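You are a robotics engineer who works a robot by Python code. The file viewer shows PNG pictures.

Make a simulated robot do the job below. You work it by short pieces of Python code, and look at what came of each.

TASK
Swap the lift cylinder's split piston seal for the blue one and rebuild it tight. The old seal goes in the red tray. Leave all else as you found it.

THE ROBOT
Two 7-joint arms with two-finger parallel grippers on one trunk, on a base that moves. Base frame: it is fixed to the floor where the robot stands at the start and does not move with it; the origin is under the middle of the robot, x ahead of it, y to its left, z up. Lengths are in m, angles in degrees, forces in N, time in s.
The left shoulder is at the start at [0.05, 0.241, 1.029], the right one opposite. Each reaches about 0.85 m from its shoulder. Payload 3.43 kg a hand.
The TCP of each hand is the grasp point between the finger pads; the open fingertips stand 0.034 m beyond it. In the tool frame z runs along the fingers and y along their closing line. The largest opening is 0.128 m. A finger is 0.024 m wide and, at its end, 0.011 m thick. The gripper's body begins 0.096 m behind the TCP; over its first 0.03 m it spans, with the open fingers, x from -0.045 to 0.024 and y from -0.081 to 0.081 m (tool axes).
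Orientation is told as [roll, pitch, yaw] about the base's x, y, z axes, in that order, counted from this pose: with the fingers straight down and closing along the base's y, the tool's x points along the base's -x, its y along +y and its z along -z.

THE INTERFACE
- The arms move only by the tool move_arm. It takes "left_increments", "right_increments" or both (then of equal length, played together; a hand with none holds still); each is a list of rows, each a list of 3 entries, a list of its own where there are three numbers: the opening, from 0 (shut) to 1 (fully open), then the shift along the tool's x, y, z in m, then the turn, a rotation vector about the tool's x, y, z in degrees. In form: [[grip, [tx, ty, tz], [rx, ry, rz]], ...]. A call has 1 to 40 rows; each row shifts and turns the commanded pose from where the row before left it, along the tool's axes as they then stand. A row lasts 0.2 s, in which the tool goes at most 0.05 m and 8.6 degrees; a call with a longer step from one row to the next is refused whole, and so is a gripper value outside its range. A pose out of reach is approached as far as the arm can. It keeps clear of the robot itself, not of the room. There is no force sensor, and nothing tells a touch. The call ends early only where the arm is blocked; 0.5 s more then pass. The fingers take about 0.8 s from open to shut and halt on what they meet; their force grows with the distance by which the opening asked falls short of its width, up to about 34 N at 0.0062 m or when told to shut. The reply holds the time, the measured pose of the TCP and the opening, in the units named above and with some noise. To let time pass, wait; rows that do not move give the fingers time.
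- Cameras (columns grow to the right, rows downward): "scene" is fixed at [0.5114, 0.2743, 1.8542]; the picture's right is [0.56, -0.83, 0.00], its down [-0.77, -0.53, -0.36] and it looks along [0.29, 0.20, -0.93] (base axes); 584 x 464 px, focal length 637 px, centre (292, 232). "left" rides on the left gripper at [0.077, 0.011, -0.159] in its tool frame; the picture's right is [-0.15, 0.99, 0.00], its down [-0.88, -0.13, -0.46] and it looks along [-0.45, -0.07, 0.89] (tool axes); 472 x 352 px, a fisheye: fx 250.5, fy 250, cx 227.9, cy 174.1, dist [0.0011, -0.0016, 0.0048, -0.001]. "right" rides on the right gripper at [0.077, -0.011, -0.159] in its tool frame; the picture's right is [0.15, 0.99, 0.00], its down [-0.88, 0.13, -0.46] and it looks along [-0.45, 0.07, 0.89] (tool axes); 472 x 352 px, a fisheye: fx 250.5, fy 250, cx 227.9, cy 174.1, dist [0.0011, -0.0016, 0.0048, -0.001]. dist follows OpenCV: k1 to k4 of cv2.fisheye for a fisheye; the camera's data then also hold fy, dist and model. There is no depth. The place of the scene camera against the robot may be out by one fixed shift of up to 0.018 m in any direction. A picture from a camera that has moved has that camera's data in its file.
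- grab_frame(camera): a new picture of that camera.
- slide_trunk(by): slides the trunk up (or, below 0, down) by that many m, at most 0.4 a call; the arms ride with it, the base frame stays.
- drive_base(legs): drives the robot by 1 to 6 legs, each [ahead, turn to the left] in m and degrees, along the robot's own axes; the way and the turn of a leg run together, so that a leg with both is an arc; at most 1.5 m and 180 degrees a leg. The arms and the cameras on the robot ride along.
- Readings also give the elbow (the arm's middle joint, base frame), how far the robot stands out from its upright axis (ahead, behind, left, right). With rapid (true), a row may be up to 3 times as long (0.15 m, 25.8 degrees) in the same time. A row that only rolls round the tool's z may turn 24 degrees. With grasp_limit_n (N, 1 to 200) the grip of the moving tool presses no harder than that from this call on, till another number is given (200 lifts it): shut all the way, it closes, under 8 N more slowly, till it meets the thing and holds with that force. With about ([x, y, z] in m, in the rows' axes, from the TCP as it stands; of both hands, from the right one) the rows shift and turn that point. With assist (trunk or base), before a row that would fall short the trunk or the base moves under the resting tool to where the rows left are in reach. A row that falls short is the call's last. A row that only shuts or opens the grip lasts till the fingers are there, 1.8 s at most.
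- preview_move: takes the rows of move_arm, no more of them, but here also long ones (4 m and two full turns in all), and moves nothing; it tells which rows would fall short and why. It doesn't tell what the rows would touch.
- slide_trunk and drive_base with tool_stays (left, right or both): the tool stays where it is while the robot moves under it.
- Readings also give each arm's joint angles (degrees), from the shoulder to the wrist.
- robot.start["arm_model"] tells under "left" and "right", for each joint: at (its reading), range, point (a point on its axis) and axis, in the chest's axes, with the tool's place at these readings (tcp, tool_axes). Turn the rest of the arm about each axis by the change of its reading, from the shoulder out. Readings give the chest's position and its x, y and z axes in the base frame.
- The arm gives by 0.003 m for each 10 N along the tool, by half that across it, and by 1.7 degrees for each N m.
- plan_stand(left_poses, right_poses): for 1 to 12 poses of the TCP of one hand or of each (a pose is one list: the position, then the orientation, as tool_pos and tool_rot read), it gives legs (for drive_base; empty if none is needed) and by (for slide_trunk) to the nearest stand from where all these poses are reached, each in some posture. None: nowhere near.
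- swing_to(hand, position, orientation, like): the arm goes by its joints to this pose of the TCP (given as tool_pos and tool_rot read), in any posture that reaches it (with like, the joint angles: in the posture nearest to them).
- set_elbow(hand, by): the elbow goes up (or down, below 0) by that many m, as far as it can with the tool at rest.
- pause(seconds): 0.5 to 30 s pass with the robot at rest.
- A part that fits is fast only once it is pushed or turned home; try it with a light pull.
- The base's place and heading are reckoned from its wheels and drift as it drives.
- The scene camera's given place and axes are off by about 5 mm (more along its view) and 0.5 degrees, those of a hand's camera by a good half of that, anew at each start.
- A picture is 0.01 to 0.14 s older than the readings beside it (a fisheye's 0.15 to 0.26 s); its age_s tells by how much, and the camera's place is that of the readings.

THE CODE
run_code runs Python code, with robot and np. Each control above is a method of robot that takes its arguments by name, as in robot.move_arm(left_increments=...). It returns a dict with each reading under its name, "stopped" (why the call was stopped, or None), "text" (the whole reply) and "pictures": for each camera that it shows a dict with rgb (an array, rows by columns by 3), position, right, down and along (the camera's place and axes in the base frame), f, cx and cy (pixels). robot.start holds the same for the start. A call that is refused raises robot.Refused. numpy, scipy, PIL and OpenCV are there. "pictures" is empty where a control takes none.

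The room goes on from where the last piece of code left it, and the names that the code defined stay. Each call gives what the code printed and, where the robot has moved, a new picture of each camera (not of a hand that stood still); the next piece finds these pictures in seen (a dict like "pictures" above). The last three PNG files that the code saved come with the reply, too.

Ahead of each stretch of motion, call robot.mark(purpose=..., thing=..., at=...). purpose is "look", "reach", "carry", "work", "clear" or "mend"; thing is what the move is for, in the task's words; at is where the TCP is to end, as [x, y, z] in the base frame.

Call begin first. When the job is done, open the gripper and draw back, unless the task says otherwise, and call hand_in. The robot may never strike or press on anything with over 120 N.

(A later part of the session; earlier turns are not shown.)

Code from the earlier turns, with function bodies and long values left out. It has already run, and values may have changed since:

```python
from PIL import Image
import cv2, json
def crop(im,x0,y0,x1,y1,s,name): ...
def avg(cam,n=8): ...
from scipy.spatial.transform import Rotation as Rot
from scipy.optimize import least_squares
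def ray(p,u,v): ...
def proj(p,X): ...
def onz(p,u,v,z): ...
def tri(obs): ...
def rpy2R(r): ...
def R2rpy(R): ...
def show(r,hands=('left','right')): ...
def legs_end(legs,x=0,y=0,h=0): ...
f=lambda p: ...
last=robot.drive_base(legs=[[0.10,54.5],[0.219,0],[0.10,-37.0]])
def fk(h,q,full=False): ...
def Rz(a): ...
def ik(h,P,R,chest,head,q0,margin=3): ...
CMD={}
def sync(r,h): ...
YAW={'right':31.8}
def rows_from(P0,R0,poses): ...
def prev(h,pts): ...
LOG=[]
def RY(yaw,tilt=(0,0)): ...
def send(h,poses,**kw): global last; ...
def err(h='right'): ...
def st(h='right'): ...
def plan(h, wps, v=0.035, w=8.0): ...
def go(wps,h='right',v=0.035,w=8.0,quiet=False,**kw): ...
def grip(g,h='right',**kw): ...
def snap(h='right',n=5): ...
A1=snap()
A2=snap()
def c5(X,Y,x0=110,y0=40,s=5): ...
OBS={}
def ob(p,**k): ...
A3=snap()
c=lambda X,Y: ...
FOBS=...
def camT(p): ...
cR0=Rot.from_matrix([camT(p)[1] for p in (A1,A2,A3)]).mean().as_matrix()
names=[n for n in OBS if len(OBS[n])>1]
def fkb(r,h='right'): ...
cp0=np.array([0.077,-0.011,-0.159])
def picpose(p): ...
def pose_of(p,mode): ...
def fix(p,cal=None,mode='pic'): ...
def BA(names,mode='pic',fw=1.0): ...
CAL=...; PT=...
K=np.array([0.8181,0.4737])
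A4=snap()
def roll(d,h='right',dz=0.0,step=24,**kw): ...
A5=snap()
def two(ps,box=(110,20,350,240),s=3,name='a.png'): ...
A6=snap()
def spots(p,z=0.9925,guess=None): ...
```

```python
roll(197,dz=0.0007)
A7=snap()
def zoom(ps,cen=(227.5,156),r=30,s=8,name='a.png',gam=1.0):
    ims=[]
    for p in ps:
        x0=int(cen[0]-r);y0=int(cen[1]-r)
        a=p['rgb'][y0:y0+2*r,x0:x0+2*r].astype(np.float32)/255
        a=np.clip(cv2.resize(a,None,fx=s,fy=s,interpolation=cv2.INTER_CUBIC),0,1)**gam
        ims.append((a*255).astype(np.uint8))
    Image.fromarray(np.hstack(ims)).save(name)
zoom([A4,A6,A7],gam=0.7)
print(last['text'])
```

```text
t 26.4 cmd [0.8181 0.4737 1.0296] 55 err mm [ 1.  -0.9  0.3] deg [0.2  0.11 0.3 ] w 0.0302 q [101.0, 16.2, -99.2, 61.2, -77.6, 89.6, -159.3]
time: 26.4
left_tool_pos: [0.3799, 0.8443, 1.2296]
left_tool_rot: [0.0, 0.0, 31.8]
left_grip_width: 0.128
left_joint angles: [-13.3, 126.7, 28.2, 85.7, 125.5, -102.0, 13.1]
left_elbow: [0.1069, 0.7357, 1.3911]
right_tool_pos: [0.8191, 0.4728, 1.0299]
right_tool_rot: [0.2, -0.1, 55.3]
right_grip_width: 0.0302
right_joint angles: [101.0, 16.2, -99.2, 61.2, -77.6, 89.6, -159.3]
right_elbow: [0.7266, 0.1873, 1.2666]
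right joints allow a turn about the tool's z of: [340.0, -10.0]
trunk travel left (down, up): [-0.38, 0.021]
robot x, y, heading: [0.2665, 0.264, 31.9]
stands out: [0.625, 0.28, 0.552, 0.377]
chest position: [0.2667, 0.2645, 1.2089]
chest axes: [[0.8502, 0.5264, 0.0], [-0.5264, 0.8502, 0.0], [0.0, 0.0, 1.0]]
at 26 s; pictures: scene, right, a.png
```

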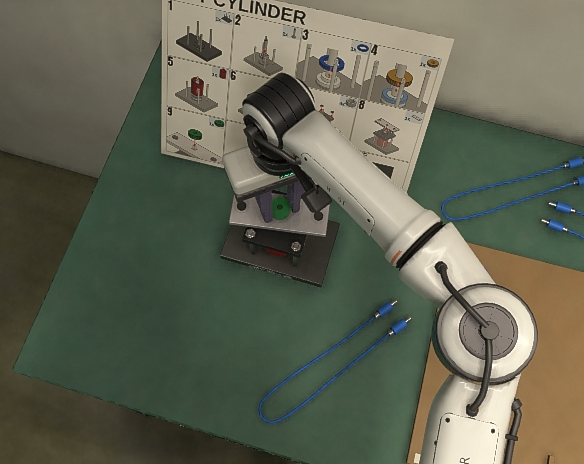

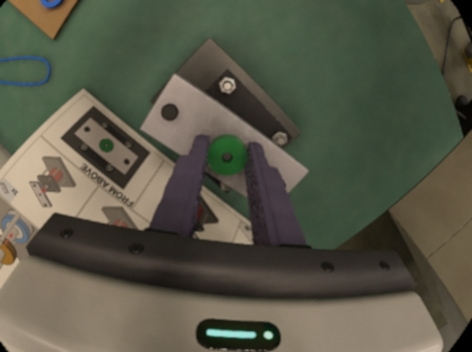

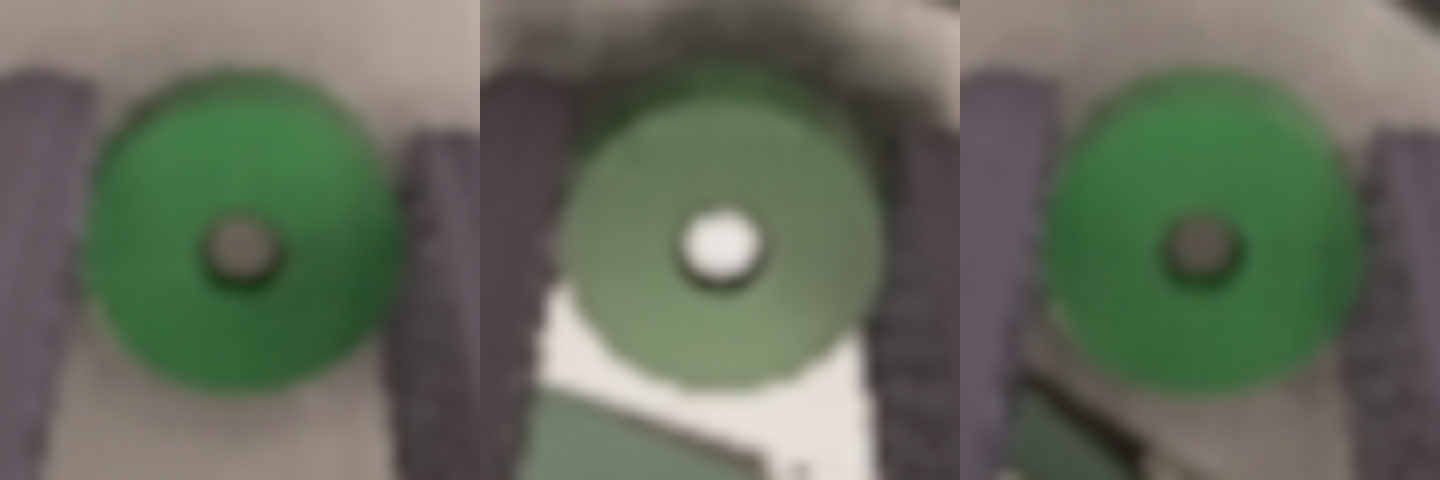

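```python
def rewind(y,g_open,z=None,h='right',xy=None):
    P0=CMD[h][0].copy(); y0=YAW[h]; P1=P0.copy()
    if z is not None: P1[2]=z
    if xy is not None: P1[:2]=xy
    n=int(np.ceil(abs(y-y0)/24-1e-6))
    poses=[(P0,RY(y0),g_open)]+[(P0+(P1-P0)*k/n,RY(y0+(y-y0)*k/n),g_open) for k in range(1,n+1)]+[(P1,RY(y),0.0)]
    kw={'rapid':True} if np.linalg.norm(P1-P0)>1e-6 else {}
    YAW[h]=y; r=send(h,poses,**kw); st(h); return r
rewind(-268,0.33)
A8=snap()
roll(323,dz=0.0012)
A9=snap()
zoom([A4,A8,A9],gam=0.7)
def green(p,cen=(227.5,156),r=26):
    x0=int(cen[0]-r);y0=int(cen[1]-r); a=p['rgb'][y0:y0+2*r,x0:x0+2*r].astype(float)
    m=(a[...,1]-a[...,0])/(a.sum(2)+1); m=cv2.resize(m,None,fx=8,fy=8,interpolation=cv2.INTER_CUBIC); b=(m>0.08).astype(np.uint8)
    n,l,s,c=cv2.connectedComponentsWithStats(b); i=1+np.argmax(s[1:,4]); return x0+c[i][0]/8,y0+c[i][1]/8,s[i,:4]/8
for p in (A4,A7,A8,A9): print(green(p),picpose(p)[0])
```

```text
t 30.9 cmd [0.8181 0.4737 1.0296] -268 err mm [-0.7  0.7  0.8] deg [ 0.2  -0.09 -0.2 ] w 0.0304 q [114.7, 10.2, -127.9, 61.4, -51.9, 75.7, 157.9]
t 34.1 cmd [0.8181 0.4737 1.0308] 55 err mm [1.1 0.5 1.1] deg [ 0.11 -0.2   0.1 ] w 0.0304 q [100.8, 15.9, -99.1, 61.0, -78.0, 89.7, -159.1]
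(np.float64(227.22125713218531), np.float64(155.50659123401294), array([ 6.   ,  5.5  , 40.75 , 39.875])) [0.817  0.4722 1.0303]
(np.float64(227.29233855893128), np.float64(155.58294182887622), array([ 6. ,  5. , 41. , 40.5])) [0.8186 0.4733 1.0306]
(np.float64(227.43917434375362), np.float64(154.87968013208445), array([ 6.125,  4.5  , 40.625, 40.125])) [0.8176 0.4732 1.031 ]
(np.float64(227.3243543927218), np.float64(154.8689836931699), array([ 5.875,  4.   , 41.   , 41.   ])) [0.8173 0.4733 1.0319]
at 34 s; pictures: scene, a.png
```

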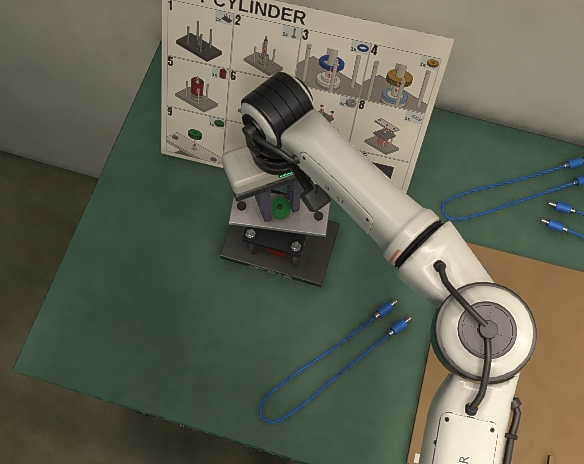

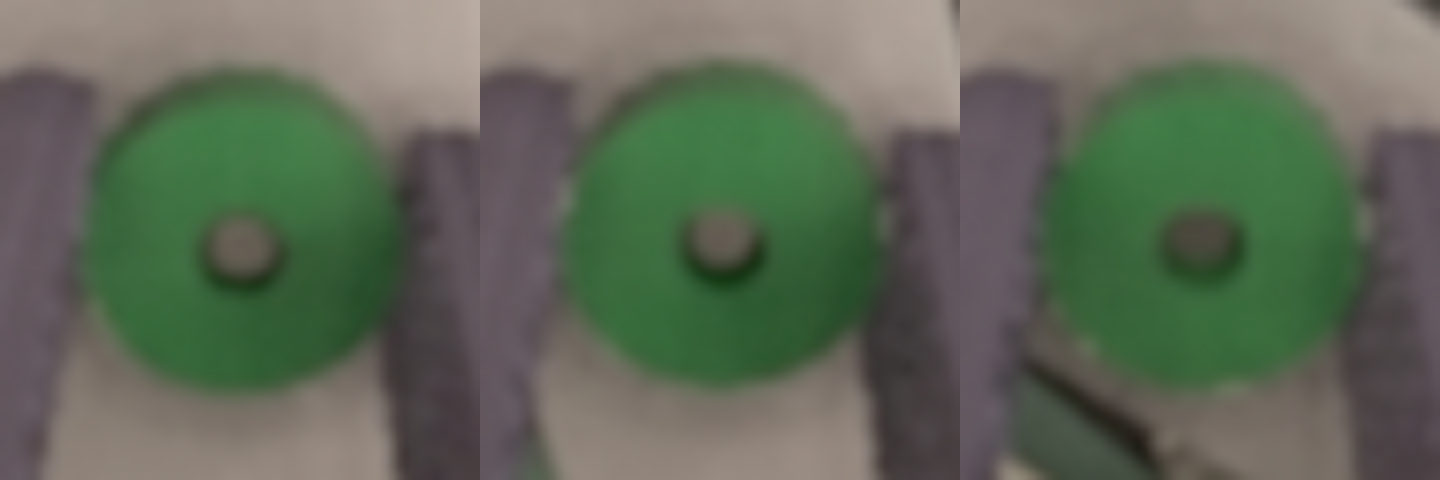

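```python
def blob(p,uv,r=9,dark=True):
    x0=int(round(uv[0]))-r;y0=int(round(uv[1]))-r; a=p['rgb'][y0:y0+2*r,x0:x0+2*r].astype(np.float32).mean(2)
    m=cv2.resize(a,None,fx=8,fy=8,interpolation=cv2.INTER_CUBIC); th=(np.percentile(m,5)+np.percentile(m,80))/2
    b=((m<th) if dark else (m>th)).astype(np.uint8); n,l,s,c=cv2.connectedComponentsWithStats(b); i=l[r*8,r*8] or 1+np.argmax(s[1:,4])
    return np.array([x0+(c[i][0]+.5)/8,y0+(c[i][1]+.5)/8])
go([([*K,1.0353],55,0)])
A10=snap()
for p in (A7,A9,A10):
    uv=blob(p,(169.5,112),r=12); print(uv,onz(fix(p),*uv,0.9925),picpose(p)[0])
zoom([A9,A10],cen=(215,140),r=60,s=6,gam=0.7)
```

```text
t 34.6 cmd [0.8181 0.4737 1.0353] 55 err mm [ 1.3  0.3 -3.3] deg [ 0.06  0.08 -0.  ] w 0.0304 q [100.9, 16.0, -99.1, 61.1, -77.9, 89.8, -159.0]
[169.8853 112.3479] [0.8443 0.4241 0.9925] [0.8186 0.4733 1.0306]
[168.9208 113.4277] [0.8447 0.4244 0.9925] [0.8173 0.4733 1.0319]
[171.1964 109.7989] [0.8428 0.4228 0.9925] [0.8184 0.4733 1.0326]
at 35 s; pictures: scene, a.png
```

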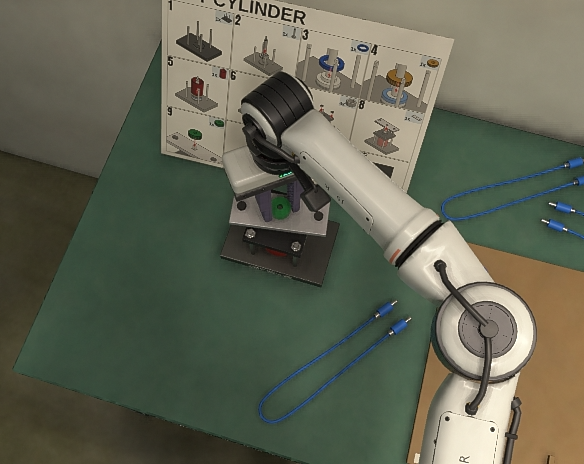

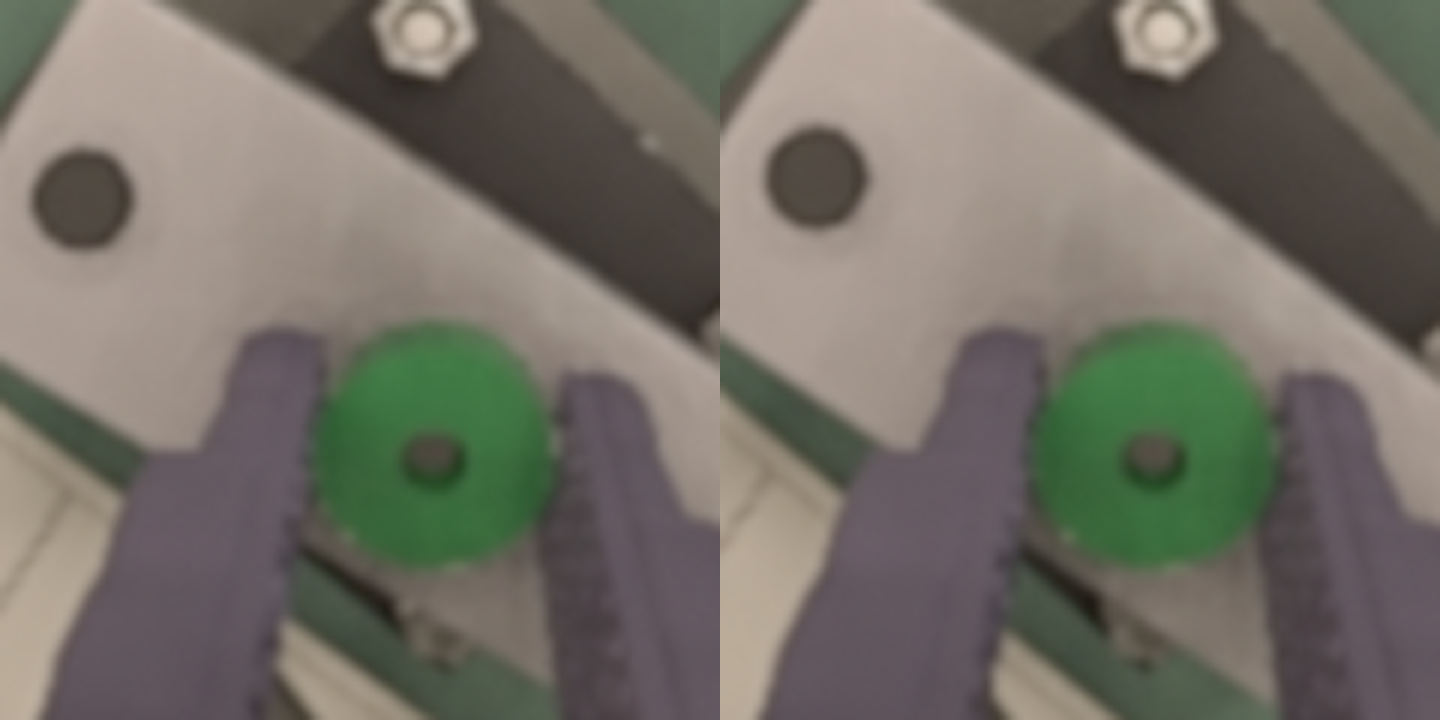

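```python
def stroke(d,rise,pull=0.0,h='right'):
    n=int(np.ceil(abs(d)/24-1e-6)); P0=CMD[h][0].copy(); y0=YAW[h]
    poses=[(P0+np.array([0,0,rise*k/n+pull*max(0,(k-(n-2))/2)]),RY(y0+d*k/n),0.0) for k in range(1,n+1)]
    if pull: poses.append(poses[-1])
    YAW[h]=y0+d; return send(h,poses,rapid=True)
def dzs(p): return (p['tcp'][2]-p['cmd'][0][2])*1000,(picpose(p)[0][2]-p['cmd'][0][2])*1000
zk=1.0308; turned=646
for i in range(2):
    rewind(-268,0.33,z=zk)
    stroke(323,0.0011,0.003); zk+=0.0011; turned+=323; st()
    p=snap(); uv=blob(p,(171,110),r=14); print('turned',turned,'dz',dzs(p),onz(fix(p),*uv,0.9925))
    if np.mean(dzs(p))>-0.5: break
zoom([A10,p],cen=(215,140),r=60,s=6,gam=0.7)
```

```text
t 39.3 cmd [0.8181 0.4737 1.0308] -268 err mm [-0.5 -1.1  0.1] deg [-0.1 -0.1  0.1] w 0.0305 q [114.9, 10.1, -127.8, 61.2, -51.8, 76.4, 157.6]
t 42.6 cmd [0.8181 0.4737 1.0349] 55 err mm [-1.  -0.2 -2.3] deg [-0.3   0.09  0.2 ] w 0.0305 q [100.6, 15.6, -98.4, 60.4, -78.4, 90.7, -159.3]
turned 969 dz (np.float64(-2.2999999999999687), np.float64(-1.138663382545202)) [0.8451 0.4237 0.9925]
t 46.7 cmd [0.8181 0.4737 1.0319] -268 err mm [-0.8 -0.5  0.3] deg [0.2  0.01 0.  ] w 0.0307 q [114.3, 10.9, -126.4, 61.5, -53.1, 76.6, 158.2]
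t 50.0 cmd [0.8181 0.4737 1.036 ] 55 err mm [-0.3 -0.7 -2.3] deg [-0.3   0.09  0.2 ] w 0.0307 q [100.3, 16.0, -97.6, 61.0, -79.1, 90.9, -159.1]
turned 1292 dz (np.float64(-2.2999999999999687), np.float64(-1.9426248562022241)) [0.8442 0.4234 0.9925]
at 50 s; pictures: scene, a.png
```

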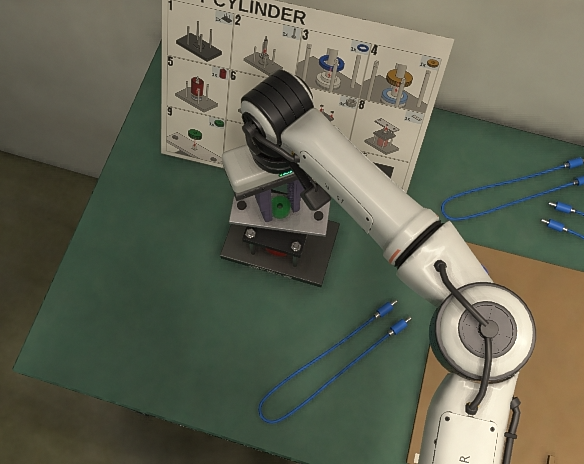

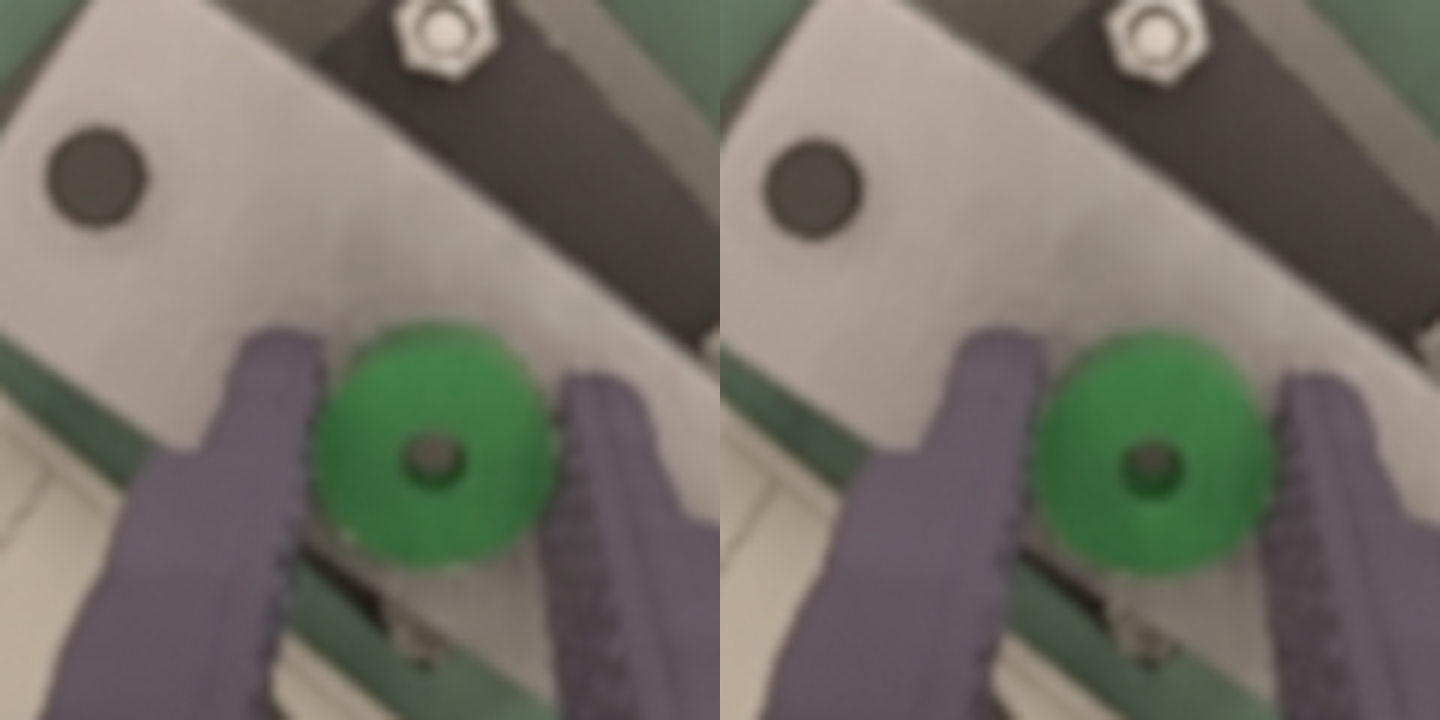

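```python
for i in range(3):
    rewind(-268,0.33,z=zk)
    stroke(323,0.0011,0.003); zk+=0.0011; turned+=323; st()
    p=snap(); uv=blob(p,(171,110),r=14); print('turned',turned,'dz',dzs(p),onz(fix(p),*uv,0.9925))
    if np.mean(dzs(p))>-0.5: break
zoom([A10,p],cen=(215,140),r=60,s=6,gam=0.7)
```

```text
t 54.1 cmd [0.8181 0.4737 1.033 ] -268 err mm [0.9 0.7 1.5] deg [ 0.   0.  -0.3] w 0.0309 q [114.4, 10.4, -126.7, 60.7, -52.7, 77.1, 158.0]
t 57.5 cmd [0.8181 0.4737 1.0371] 55 err mm [-0.1  1.5  2.1] deg [-0.36  0.01  0.  ] w 0.0309 q [101.6, 15.5, -98.9, 60.1, -77.5, 90.9, -159.4]
turned 1615 dz (np.float64(2.0999999999997687), np.float64(2.1892414785109615)) [0.8426 0.4227 0.9925]
at 58 s; pictures: scene, right, a.png
```

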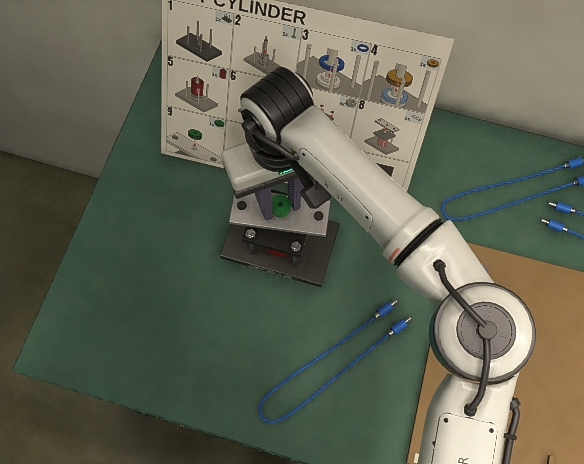

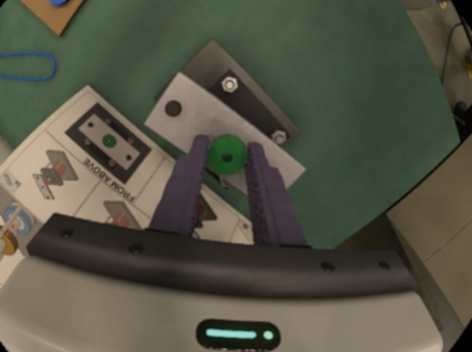

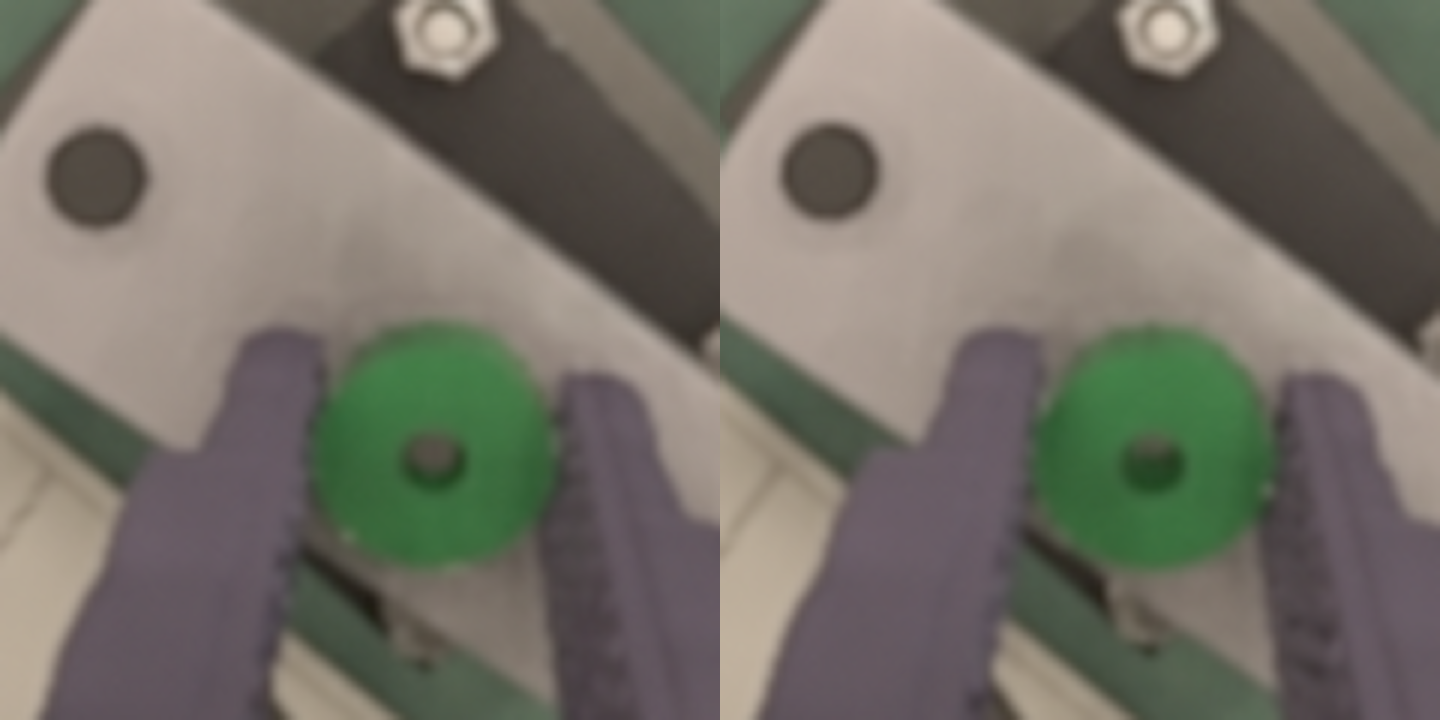

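```python
KN=p
robot.mark(purpose='carry',thing='green knob',at=[0.716,0.36,0.894])
go([([*K,1.052],55,0,0.008)])
A11=snap()
zoom([KN,A11],cen=(215,140),r=60,s=6,gam=0.7)
def grid(ps_uv,r=14,s=10,name='b.png',gam=0.8):
    ims=[]
    for p,uv in ps_uv:
        x0=int(round(uv[0]))-r;y0=int(round(uv[1]))-r
        big=cv2.copyMakeBorder(p['rgb'],100,100,100,100,cv2.BORDER_CONSTANT)
        a=big[y0+100:y0+100+2*r,x0+100:x0+100+2*r].astype(np.float32)/255
        a=(np.clip(cv2.resize(a,None,fx=s,fy=s,interpolation=cv2.INTER_CUBIC),0,1)**gam*255).astype(np.uint8).copy()
        cx=int((uv[0]-x0)*s);cy=int((uv[1]-y0)*s); cv2.drawMarker(a,(cx,cy),(255,0,0),cv2.MARKER_CROSS,12,1)
        cv2.putText(a,f'{x0},{y0}',(2,14),cv2.FONT_HERSHEY_SIMPLEX,0.5,(255,255,0),1); ims.append(a)
    return np.hstack(ims)
def save(*rows,name='b.png'):
    W=max(r.shape[1] for r in rows); Image.fromarray(np.vstack([np.pad(r,((0,0),(0,W-r.shape[1]),(0,0))) for r in rows])).save(name)
pc=onz(fix(A1),*c5(216,765),0.86); bc=onz(fix(A2),371,158,0.866); print(pc,bc)
save(grid([(q,proj(fix(q),pc)[0]) for q in (A1,A2,A6,A7)]),grid([(q,proj(fix(q),bc)[0]) for q in (A2,A6,A7)]))
```

```text
t 58.4 cmd [0.8181 0.4737 1.052 ] 55 err mm [0.3 0.5 1.6] deg [-0.36  0.01  0.  ] w 0.0309 q [102.8, 15.1, -98.3, 59.2, -76.9, 92.5, -159.7]
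[0.9758 0.3336 0.86  ] [0.9748 0.2435 0.866 ]
at 58 s; pictures: scene, right, a.png, b.png
```

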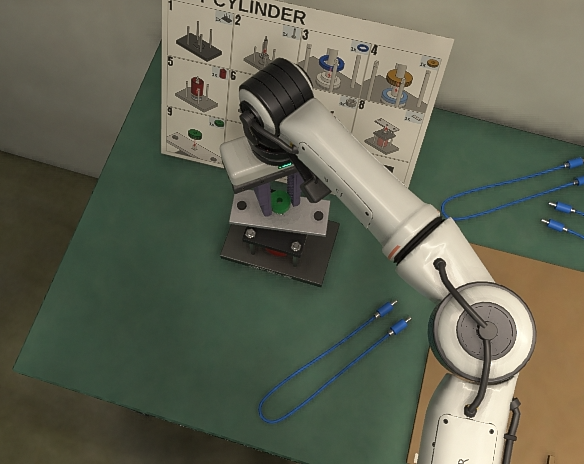

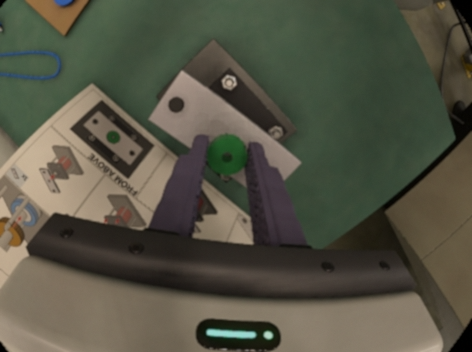

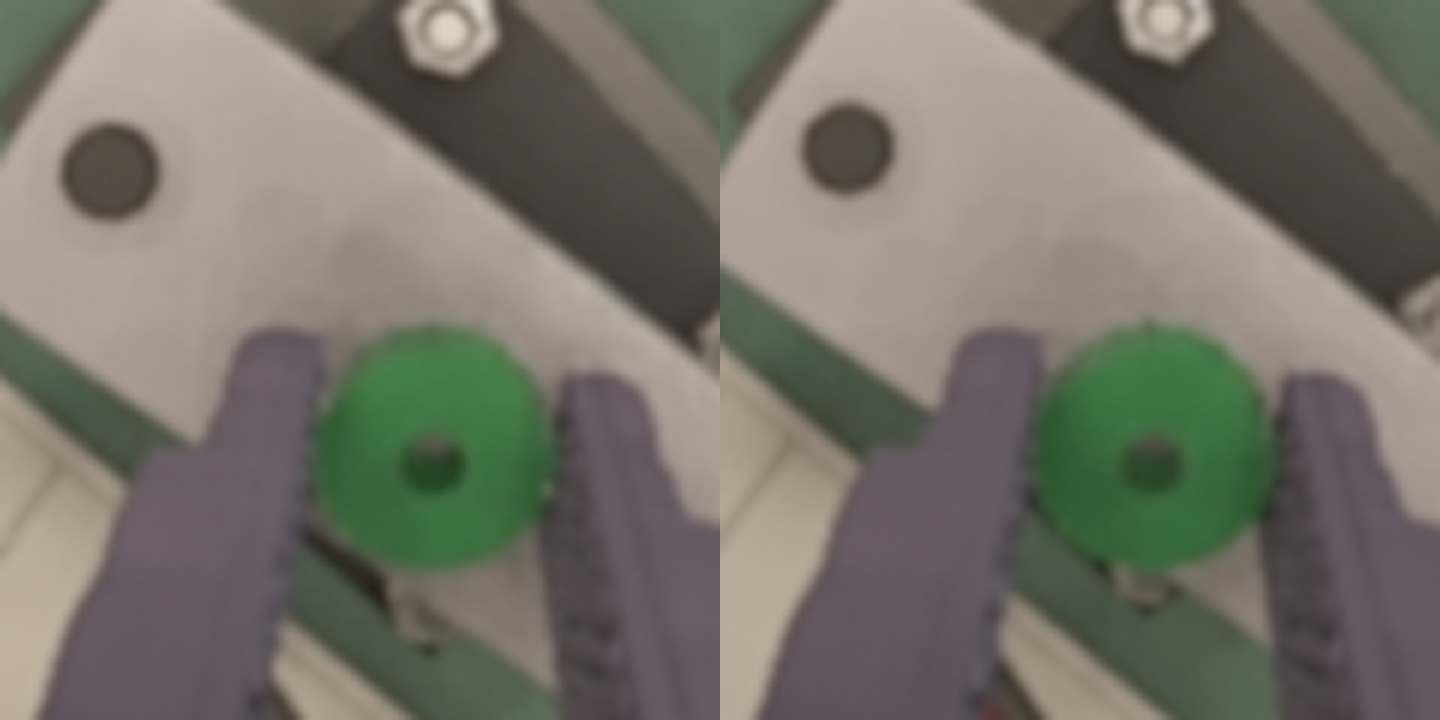

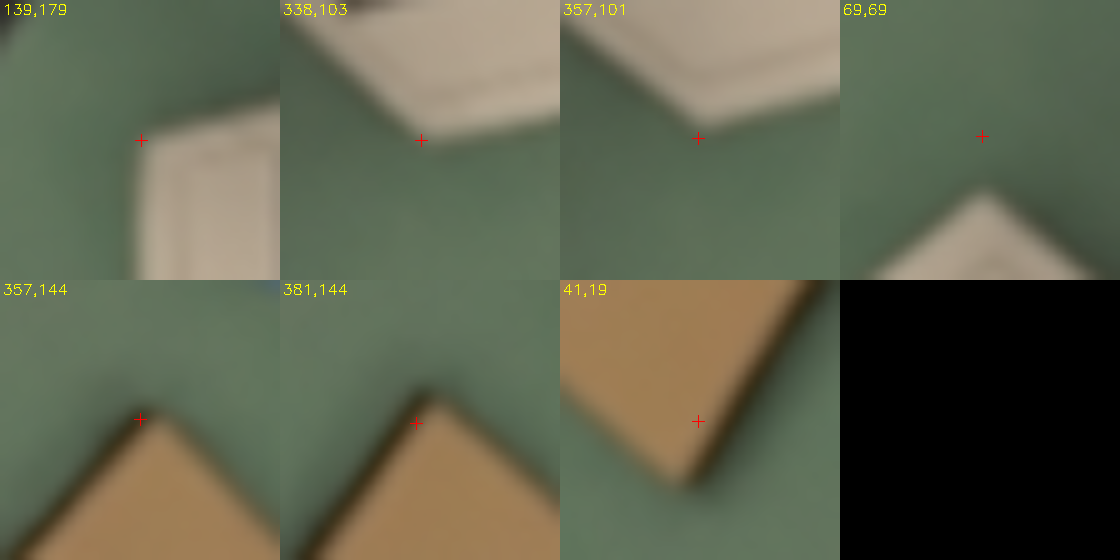

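```python
ob(A1,post=(153.2,193));ob(A2,post=(352.2,117.5),brd=(372.8,157.0));ob(A6,post=(371.3,114.2),brd=(396.6,155.5));ob(A7,post=(83.3,87.8),brd=(53.0,39.8))
for n in ('post','brd'): print(n,tri([(fix(p),u,v) for p,u,v in OBS[n]]))
names=[n for n in OBS if len(OBS[n])>1]
for m in ('read','cmd','pic'):
    CAL,PT=BA(names,m); print(PT['knob'],PT['spotR'],PT['spotL'],PT['post'],PT['brd'])
for n in ('post','brd'): print(n,tri([(fix(p),u,v) for p,u,v in OBS[n]]))
print(np.array([(picpose(p)[0]-p['cmd'][0])*1000 for p in LOG]))
```

```text
post (array([0.9726, 0.339 , 0.8696]), [array([1.2, 1.3]), array([-0.3, -0.6]), array([-0.3,  0.9]), array([-0.2, -2.2])])
brd (array([0.9751, 0.2552, 0.8789]), [array([-0.3, -1.1]), array([0.1, 0.9]), array([-0.5, -0.2])])
read cal mm [-2.9291  0.9389  6.1396] deg [ 0.1407 -0.1033  0.1179] sd [1.1667 0.497  1.8525] finger [-0.0001  0.0106  0.0003] rms 1.2998706262729895
[0.8172 0.4736 1.0049] [0.8329 0.4199 0.9924] [0.8013 0.5272 0.9927] [0.9711 0.3422 0.8746] [0.9746 0.2567 0.8796]
cmd cal mm [-2.2061  0.6737  5.096 ] deg [ 0.0615 -0.1409  0.181 ] sd [1.2273 0.563  2.1428] finger [-0.0001  0.0107  0.0006] rms 1.144066607267637
[0.8183 0.4738 1.0056] [0.8341 0.42   0.9928] [0.8023 0.5275 0.9938] [0.9735 0.3401 0.8685] [0.9777 0.2516 0.8722]
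pic cal mm [-1.6389  0.8883  3.2762] deg [ 0.2393 -0.0447 -0.0069] sd [1.2458 0.4845 2.3372] finger [0.0004 0.0108 0.001 ] rms 1.3774192568377661
[0.8169 0.4718 1.0041] [0.8332 0.4173 0.9915] [0.8005 0.5265 0.9915] [0.975  0.3386 0.8682] [0.9787 0.2515 0.8739]
post (array([0.9753, 0.3369, 0.8652]), [array([1.1, 1.6]), array([-0.2, -0.5]), array([-0.5,  0.7]), array([ 0.1, -2.3])])
brd (array([0.978 , 0.2518, 0.8751]), [array([-0.1, -0.8]), array([0. , 0.8]), array([-0.1, -0.2])])
[[-2.1106 -3.0501  1.5579]
 [-1.447  -1.0357  1.5716]
 [-0.4996 -1.4871  0.4415]
 [-1.1187 -1.4531  1.8458]
 [-1.1048 -0.4748  0.4727]
 [-1.7712 -0.1408  2.0206]
 [ 0.5297 -0.4143  1.0375]
 [-0.5138 -0.5484  1.4452]
 [-0.7907 -0.3605  1.1382]
 [ 0.3278 -0.412  -2.7035]
 [ 0.7314 -0.5469 -1.1387]
 [ 0.002  -1.0956 -1.9426]
 [ 0.3613 -1.0359  2.1892]
 [ 0.3741 -0.5607  2.8657]]
at 58 s; pictures: none, as the robot has not moved
```

```python
OFFS=np.array([-0.0004,-0.0006,0.0010])
def pose_of(p,mode):
    if mode=='cmd': return p['cmd']
    if mode=='read': return p['tcp'],p['R']
    if mode=='pic': return picpose(p)
    a=picpose(p); Ps=[a[0]-OFFS,p['tcp']-OFFS*0.7]; Rs=[a[1],p['R']]
    if mode=='mix': Ps+= [p['cmd'][0]]*2; Rs+=[p['cmd'][1]]*2
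    return np.mean(Ps,0),Rot.from_matrix(Rs).mean().as_matrix()
CAL,PT=BA(names,'mix')
for n in PT: print(n,PT[n])
_fix=fix
def fx(p,mode='mix'): return _fix(p,CAL,mode)
ANG=16.5
en=np.array([np.cos(np.radians(ANG)),np.sin(np.radians(ANG))]); et=np.array([-en[1],en[0]])
def W(n,t,z=None):
    xy=K+n*en+t*et
    return xy if z is None else np.r_[xy,z]
PARK={'knob':W(-0.135,-0.075)}
robot.mark(purpose='carry',thing='green knob',at=[*PARK['knob'],0.898])
go([(W(-0.05,-0.025,1.062),38,0),(W(-0.11,-0.06,1.04),20,0),(W(-0.135,-0.075,0.97),0,0),(W(-0.135,-0.075,0.915),-10,0),(W(-0.135,-0.075,0.899),-10,0,0.008)])
p=snap(); print(dzs(p))
```

```text
mix cal mm [-2.3072  0.6954  4.6896] deg [ 0.1596 -0.0859  0.1364] sd [1.2346 0.5019 2.1199] finger [0.     0.0107 0.0007] rms 1.1784065129462862
knob [0.8178 0.4735 1.0045]
spotR [0.8338 0.4195 0.9918]
spotL [0.8018 0.5275 0.9924]
pFR [0.8115 0.3983 0.9907]
pFL [0.7711 0.5332 0.9909]
pBL [0.8237 0.5488 0.9907]
pBR [0.864  0.4134 0.9898]
nFR [0.7935 0.43   0.9648]
nFL [0.7741 0.4974 0.9625]
bFR [0.7886 0.3771 0.8761]
nBR [0.8627 0.4491 0.9639]
bBR [0.8957 0.4054 0.8604]
post [0.9737 0.3403 0.8693]
brd [0.9774 0.2528 0.8738]
t 61.3 cmd [0.71   0.3634 0.899 ] -10 err mm [0.  0.4 1.2] deg [-0.12 -0.08 -0.  ] w 0.0309 q [96.2, 36.0, -111.1, 106.8, -90.1, 71.9, -68.5]
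(np.float64(1.1999999999999789), np.float64(1.1354273085628641))
at 61 s; pictures: scene, right
```

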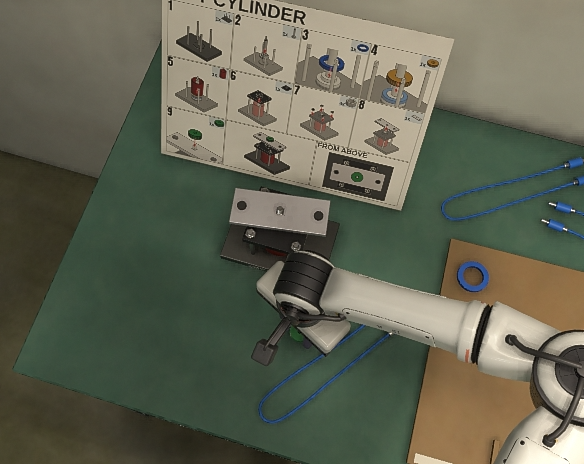

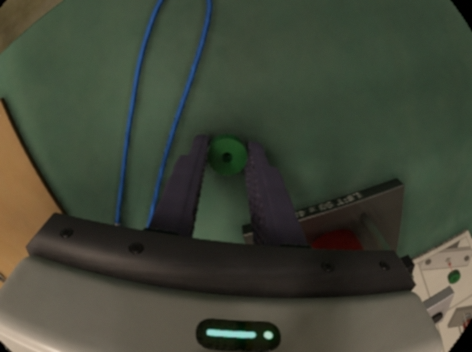

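```python
def down_to_touch(step=0.003,maxn=4,thr=2.0,h='right'):
    for i in range(maxn):
        P=CMD[h][0]-[0,0,step]; go([(P,None,None)],h=h,quiet=True); p=snap(h,n=1); d=dzs(p); print(round(P[2],4),np.round(d,1))
        if np.mean(d)>thr: return P[2]+(np.mean(d)-0.9)/1000
zt=down_to_touch(); print('touch',zt)
B1=snap(); crop(B1['rgb'],200,100,472,330,5,'a.png')
```

```text
0.896 [2.5 2.5]
touch 0.8976065470522772
at 62 s; pictures: scene, a.png
```

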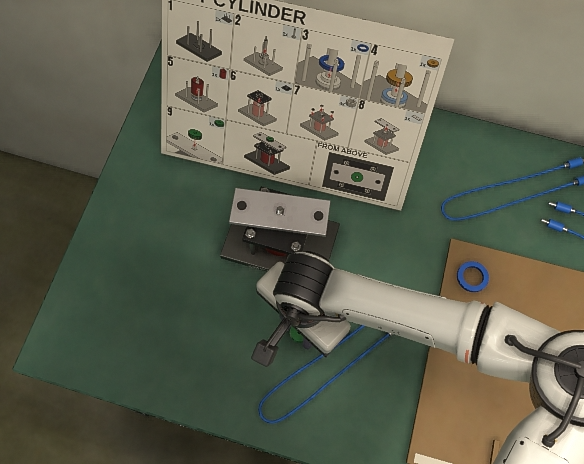

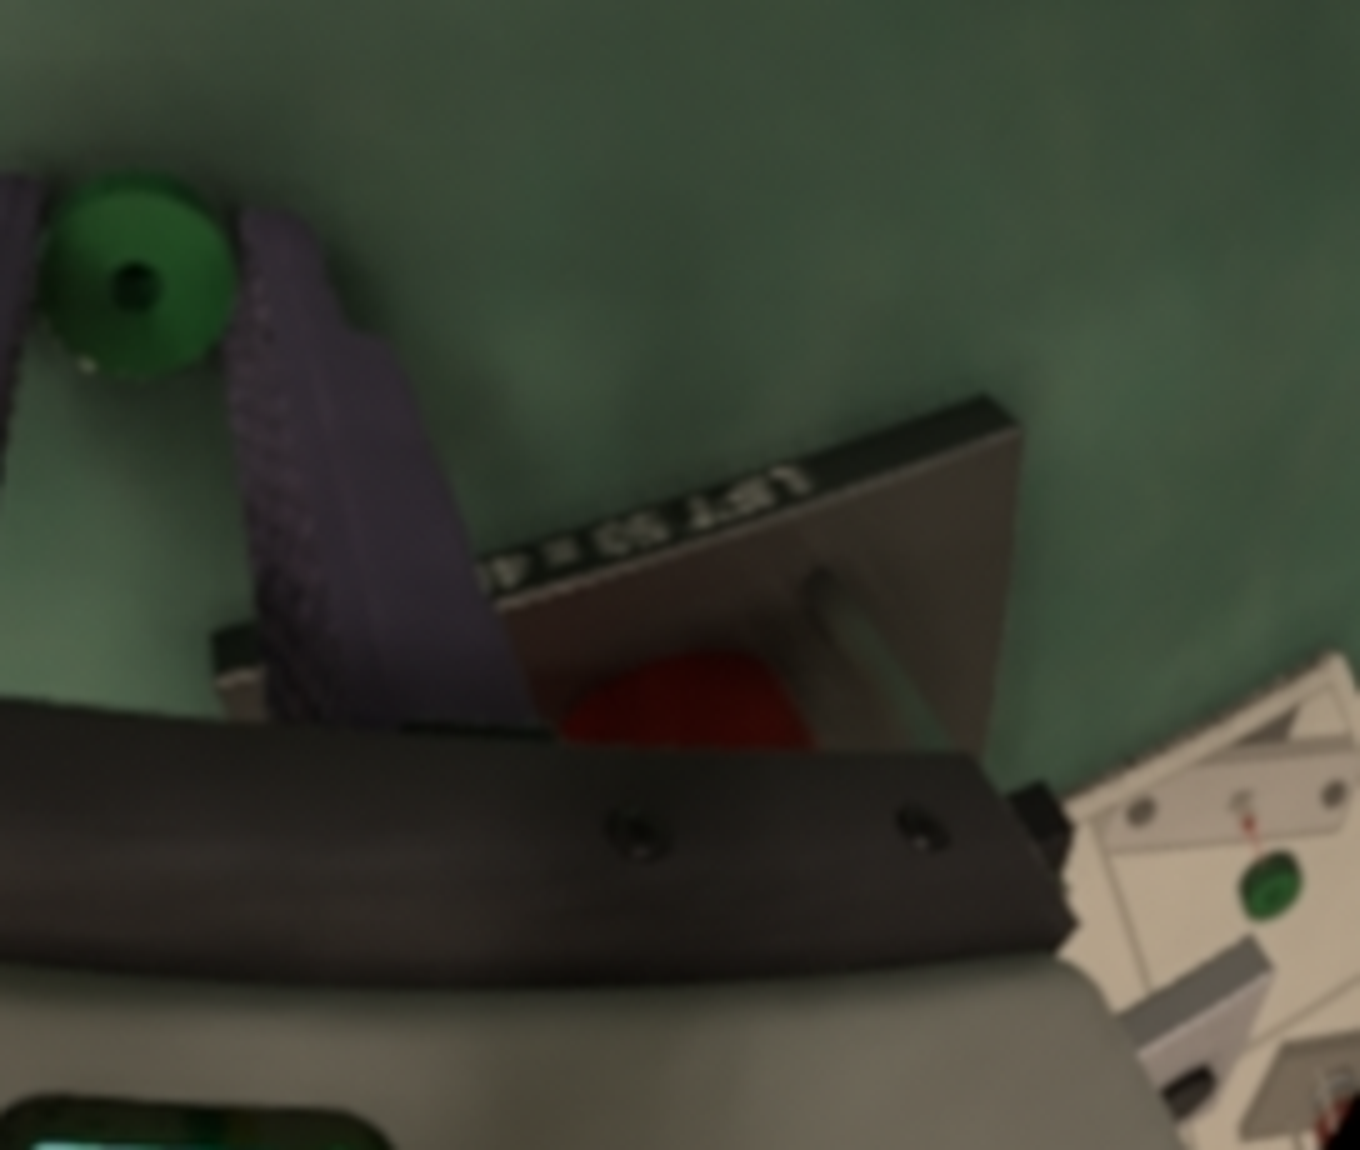

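```python
ZT=0.861; PARKZ={'knob':0.8976}
robot.mark(purpose='clear',thing='green knob',at=[*PARK['knob'],0.97])
go([(W(-0.135,-0.075,0.897),-10,0.0)],quiet=True)
grip(0.36)
robot.mark(purpose='reach',thing='lift plate',at=[*K,1.016])
go([(W(-0.135,-0.075,0.93),-10,0.36),(W(-0.125,-0.07,1.0),-22,0.45),(W(-0.09,-0.05,1.055),-38,0.55),(W(-0.03,-0.015,1.068),-54,0.62),(W(0,0,1.06),-62,0.62)])
B2=snap(); crop(B2['rgb'],130,40,330,240,5,'a.png')
```

```text
t 62.9 cmd [0.71   0.3634 0.897 ] -10 err mm [-0.9 -0.4  1.8] deg [-0.12 -0.08  0.1 ] w 0.0455 q [96.1, 36.0, -111.2, 106.8, -90.2, 71.8, -68.5]
t 65.7 cmd [0.8181 0.4737 1.06  ] -62 err mm [-0.9  1.8  1.7] deg [0. 0. 0.] w 0.0795 q [106.6, 14.2, -104.4, 58.8, -70.9, 89.9, -43.7]
at 66 s; pictures: scene, right, a.png
```

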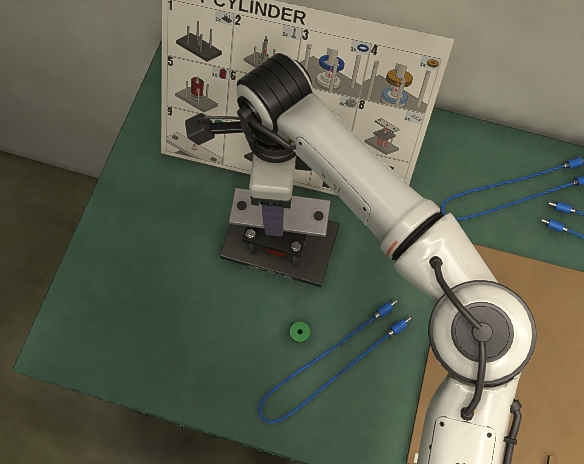

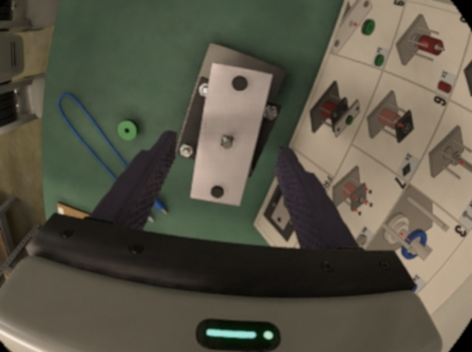

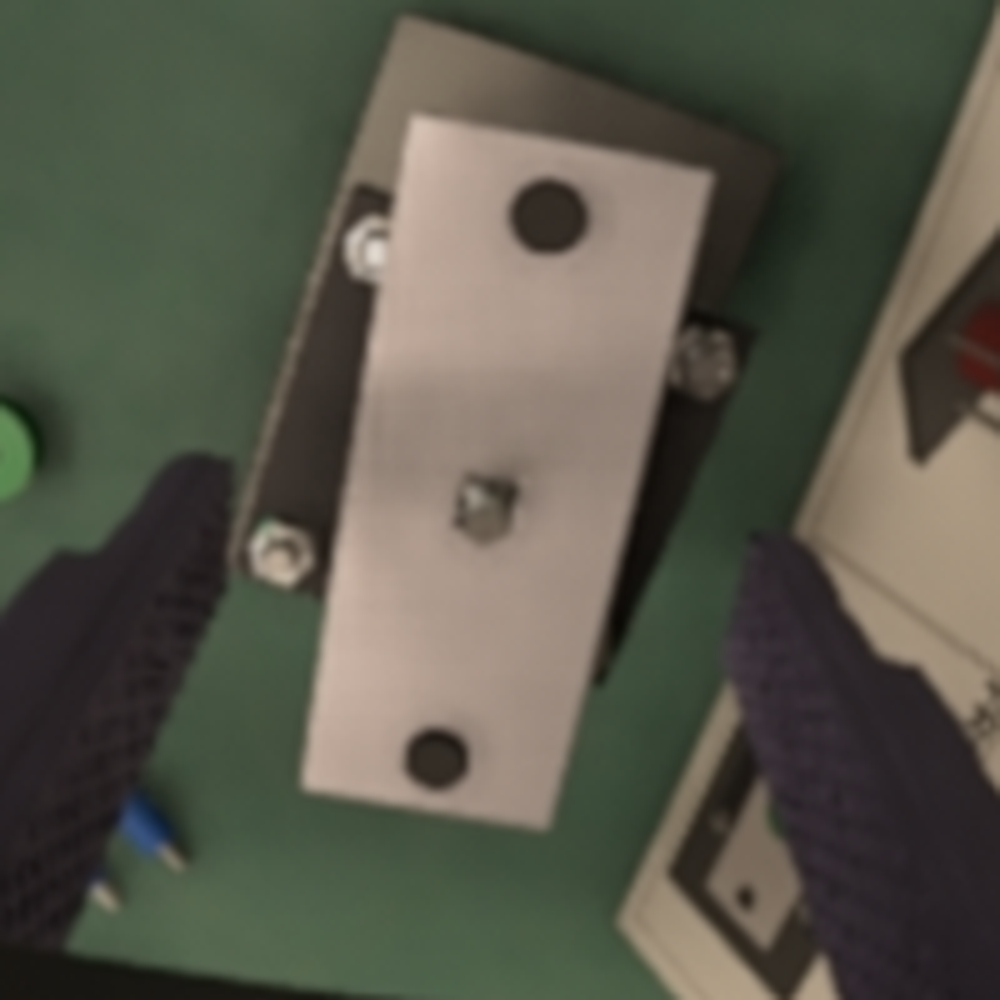

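```python
q=fx(B2); a=onz(q,*blob(B2,(239.5,83.2),12),0.9935); b=onz(q,*blob(B2,(217.3,191.6),11),0.9935)
print(a,b,(a+b)/2,np.linalg.norm(a-b),np.degrees(np.arctan2(*(a-b)[1::-1])))
cs=[onz(q,130+X/5,40+Y/5,0.992) for X,Y in [(412,113),(714,172),(550,831),(301,789)]]; print(cs,np.mean(cs,0),[np.linalg.norm(cs[i]-cs[i-1]) for i in range(4)])
yp=np.degrees(np.arctan2(*(a-b)[1::-1]))-180; print(yp)
zoom([B2],cen=(227,141),r=16,s=24,name='b.png')
go([([*K,1.016],yp,0.56,0.022)])
grip(0)
B3=snap()
robot.mark(purpose='carry',thing='lift plate',at=[0.725,-0.007,0.91])
go([([*K,1.022],yp,0,0.003)])
B4=snap(); print(dzs(B4))
zoom([B3,B4],cen=(227,150),r=24,s=14)
```

```text
[0.796  0.5229 0.9935] [0.8436 0.4223 0.9935] [0.8198 0.4726 0.9935] 0.11124772839352581 115.31857017665111
[array([0.7658, 0.5237, 0.992 ]), array([0.8141, 0.547 , 0.992 ]), array([0.874, 0.421, 0.992]), array([0.8251, 0.3981, 0.992 ])] [0.8197 0.4724 0.992 ] [np.float64(0.13885862646581104), np.float64(0.05359948107243342), np.float64(0.13956236386733176), np.float64(0.05402650508711733)]
-64.68142982334889
t 66.6 cmd [0.8181 0.4737 1.016 ] -64.7 err mm [-0.6  2.8  1.4] deg [-0.18  0.14 -0.12] w 0.072 q [102.7, 14.6, -105.9, 60.2, -73.0, 85.6, -40.2]
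t 67.7 cmd [0.8181 0.4737 1.016 ] -64.7 err mm [-1.2  2.1  1.1] deg [-0.18  0.14 -0.02] w 0.054 q [102.7, 14.7, -105.9, 60.6, -73.0, 85.6, -40.1]
t 68.4 cmd [0.8181 0.4737 1.022 ] -64.7 err mm [-1.6  1.6  0.1] deg [-0.09  0.18 -0.02] w 0.054 q [103.1, 14.9, -105.6, 60.6, -72.8, 86.0, -40.3]
(np.float64(0.09999999999998899), np.float64(1.1480995947905637))
at 68 s; pictures: scene, right, b.png, a.png
```

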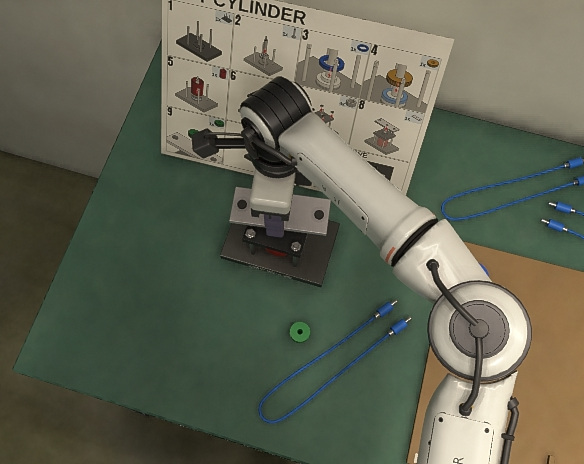

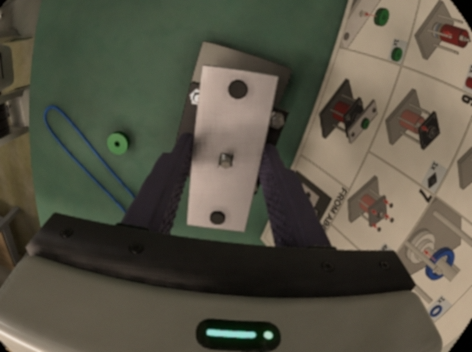

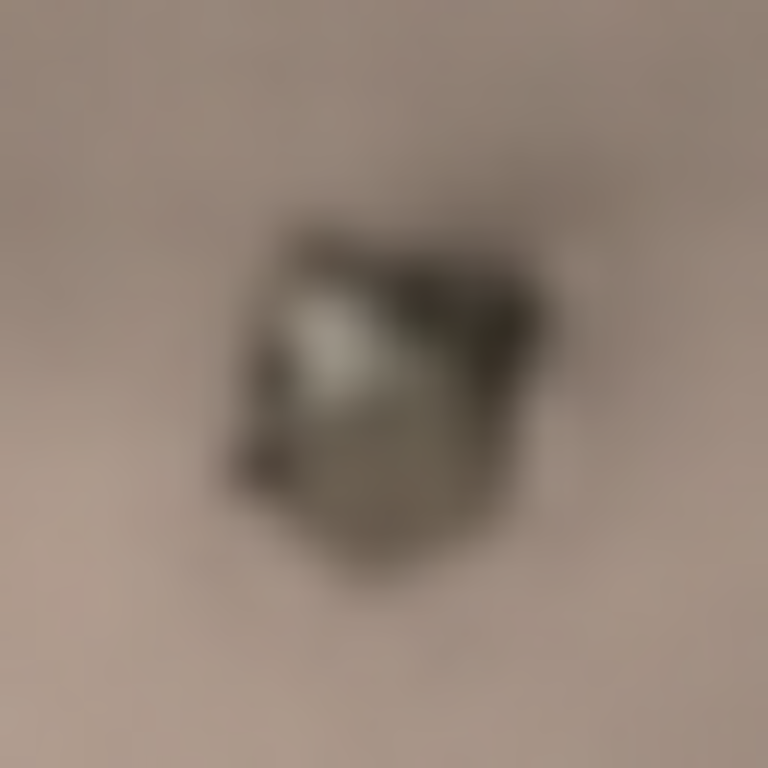

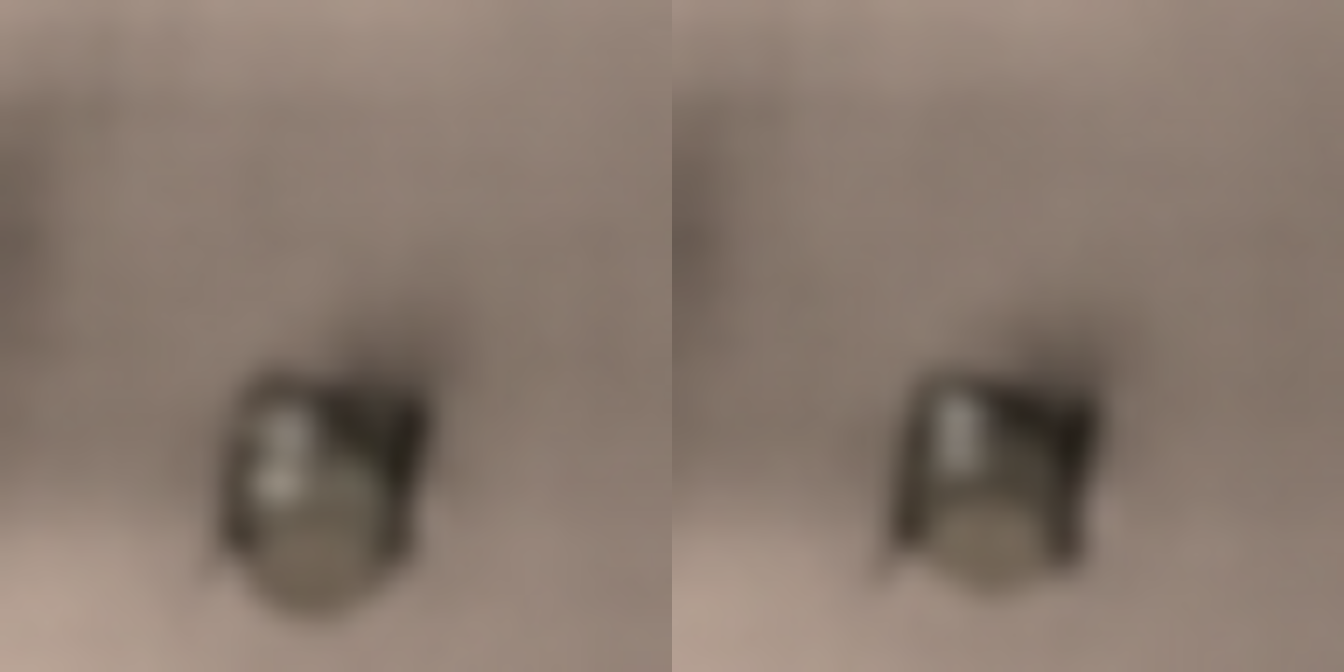

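```python
PLATE=dict(z=1.016,yaw=yp,img=B3)
go([([*K,1.045],yp,0,0.012),([0.81,0.44,1.07],yp,0),([0.78,0.25,1.08],-70,0,0.045),([0.745,0.04,1.04],-73,0,0.045)])
B5=snap(); crop(B5['rgb'],60,0,420,260,4,'a.png')
```

```text
t 71.9 cmd [0.745 0.04  1.04 ] -73 err mm [ 1.  -1.6  2.3] deg [-0.22  0.04  0.1 ] w 0.054 q [122.9, 100.1, -104.6, 124.5, -84.4, 108.0, -49.3]
at 72 s; pictures: scene, right, a.png
```

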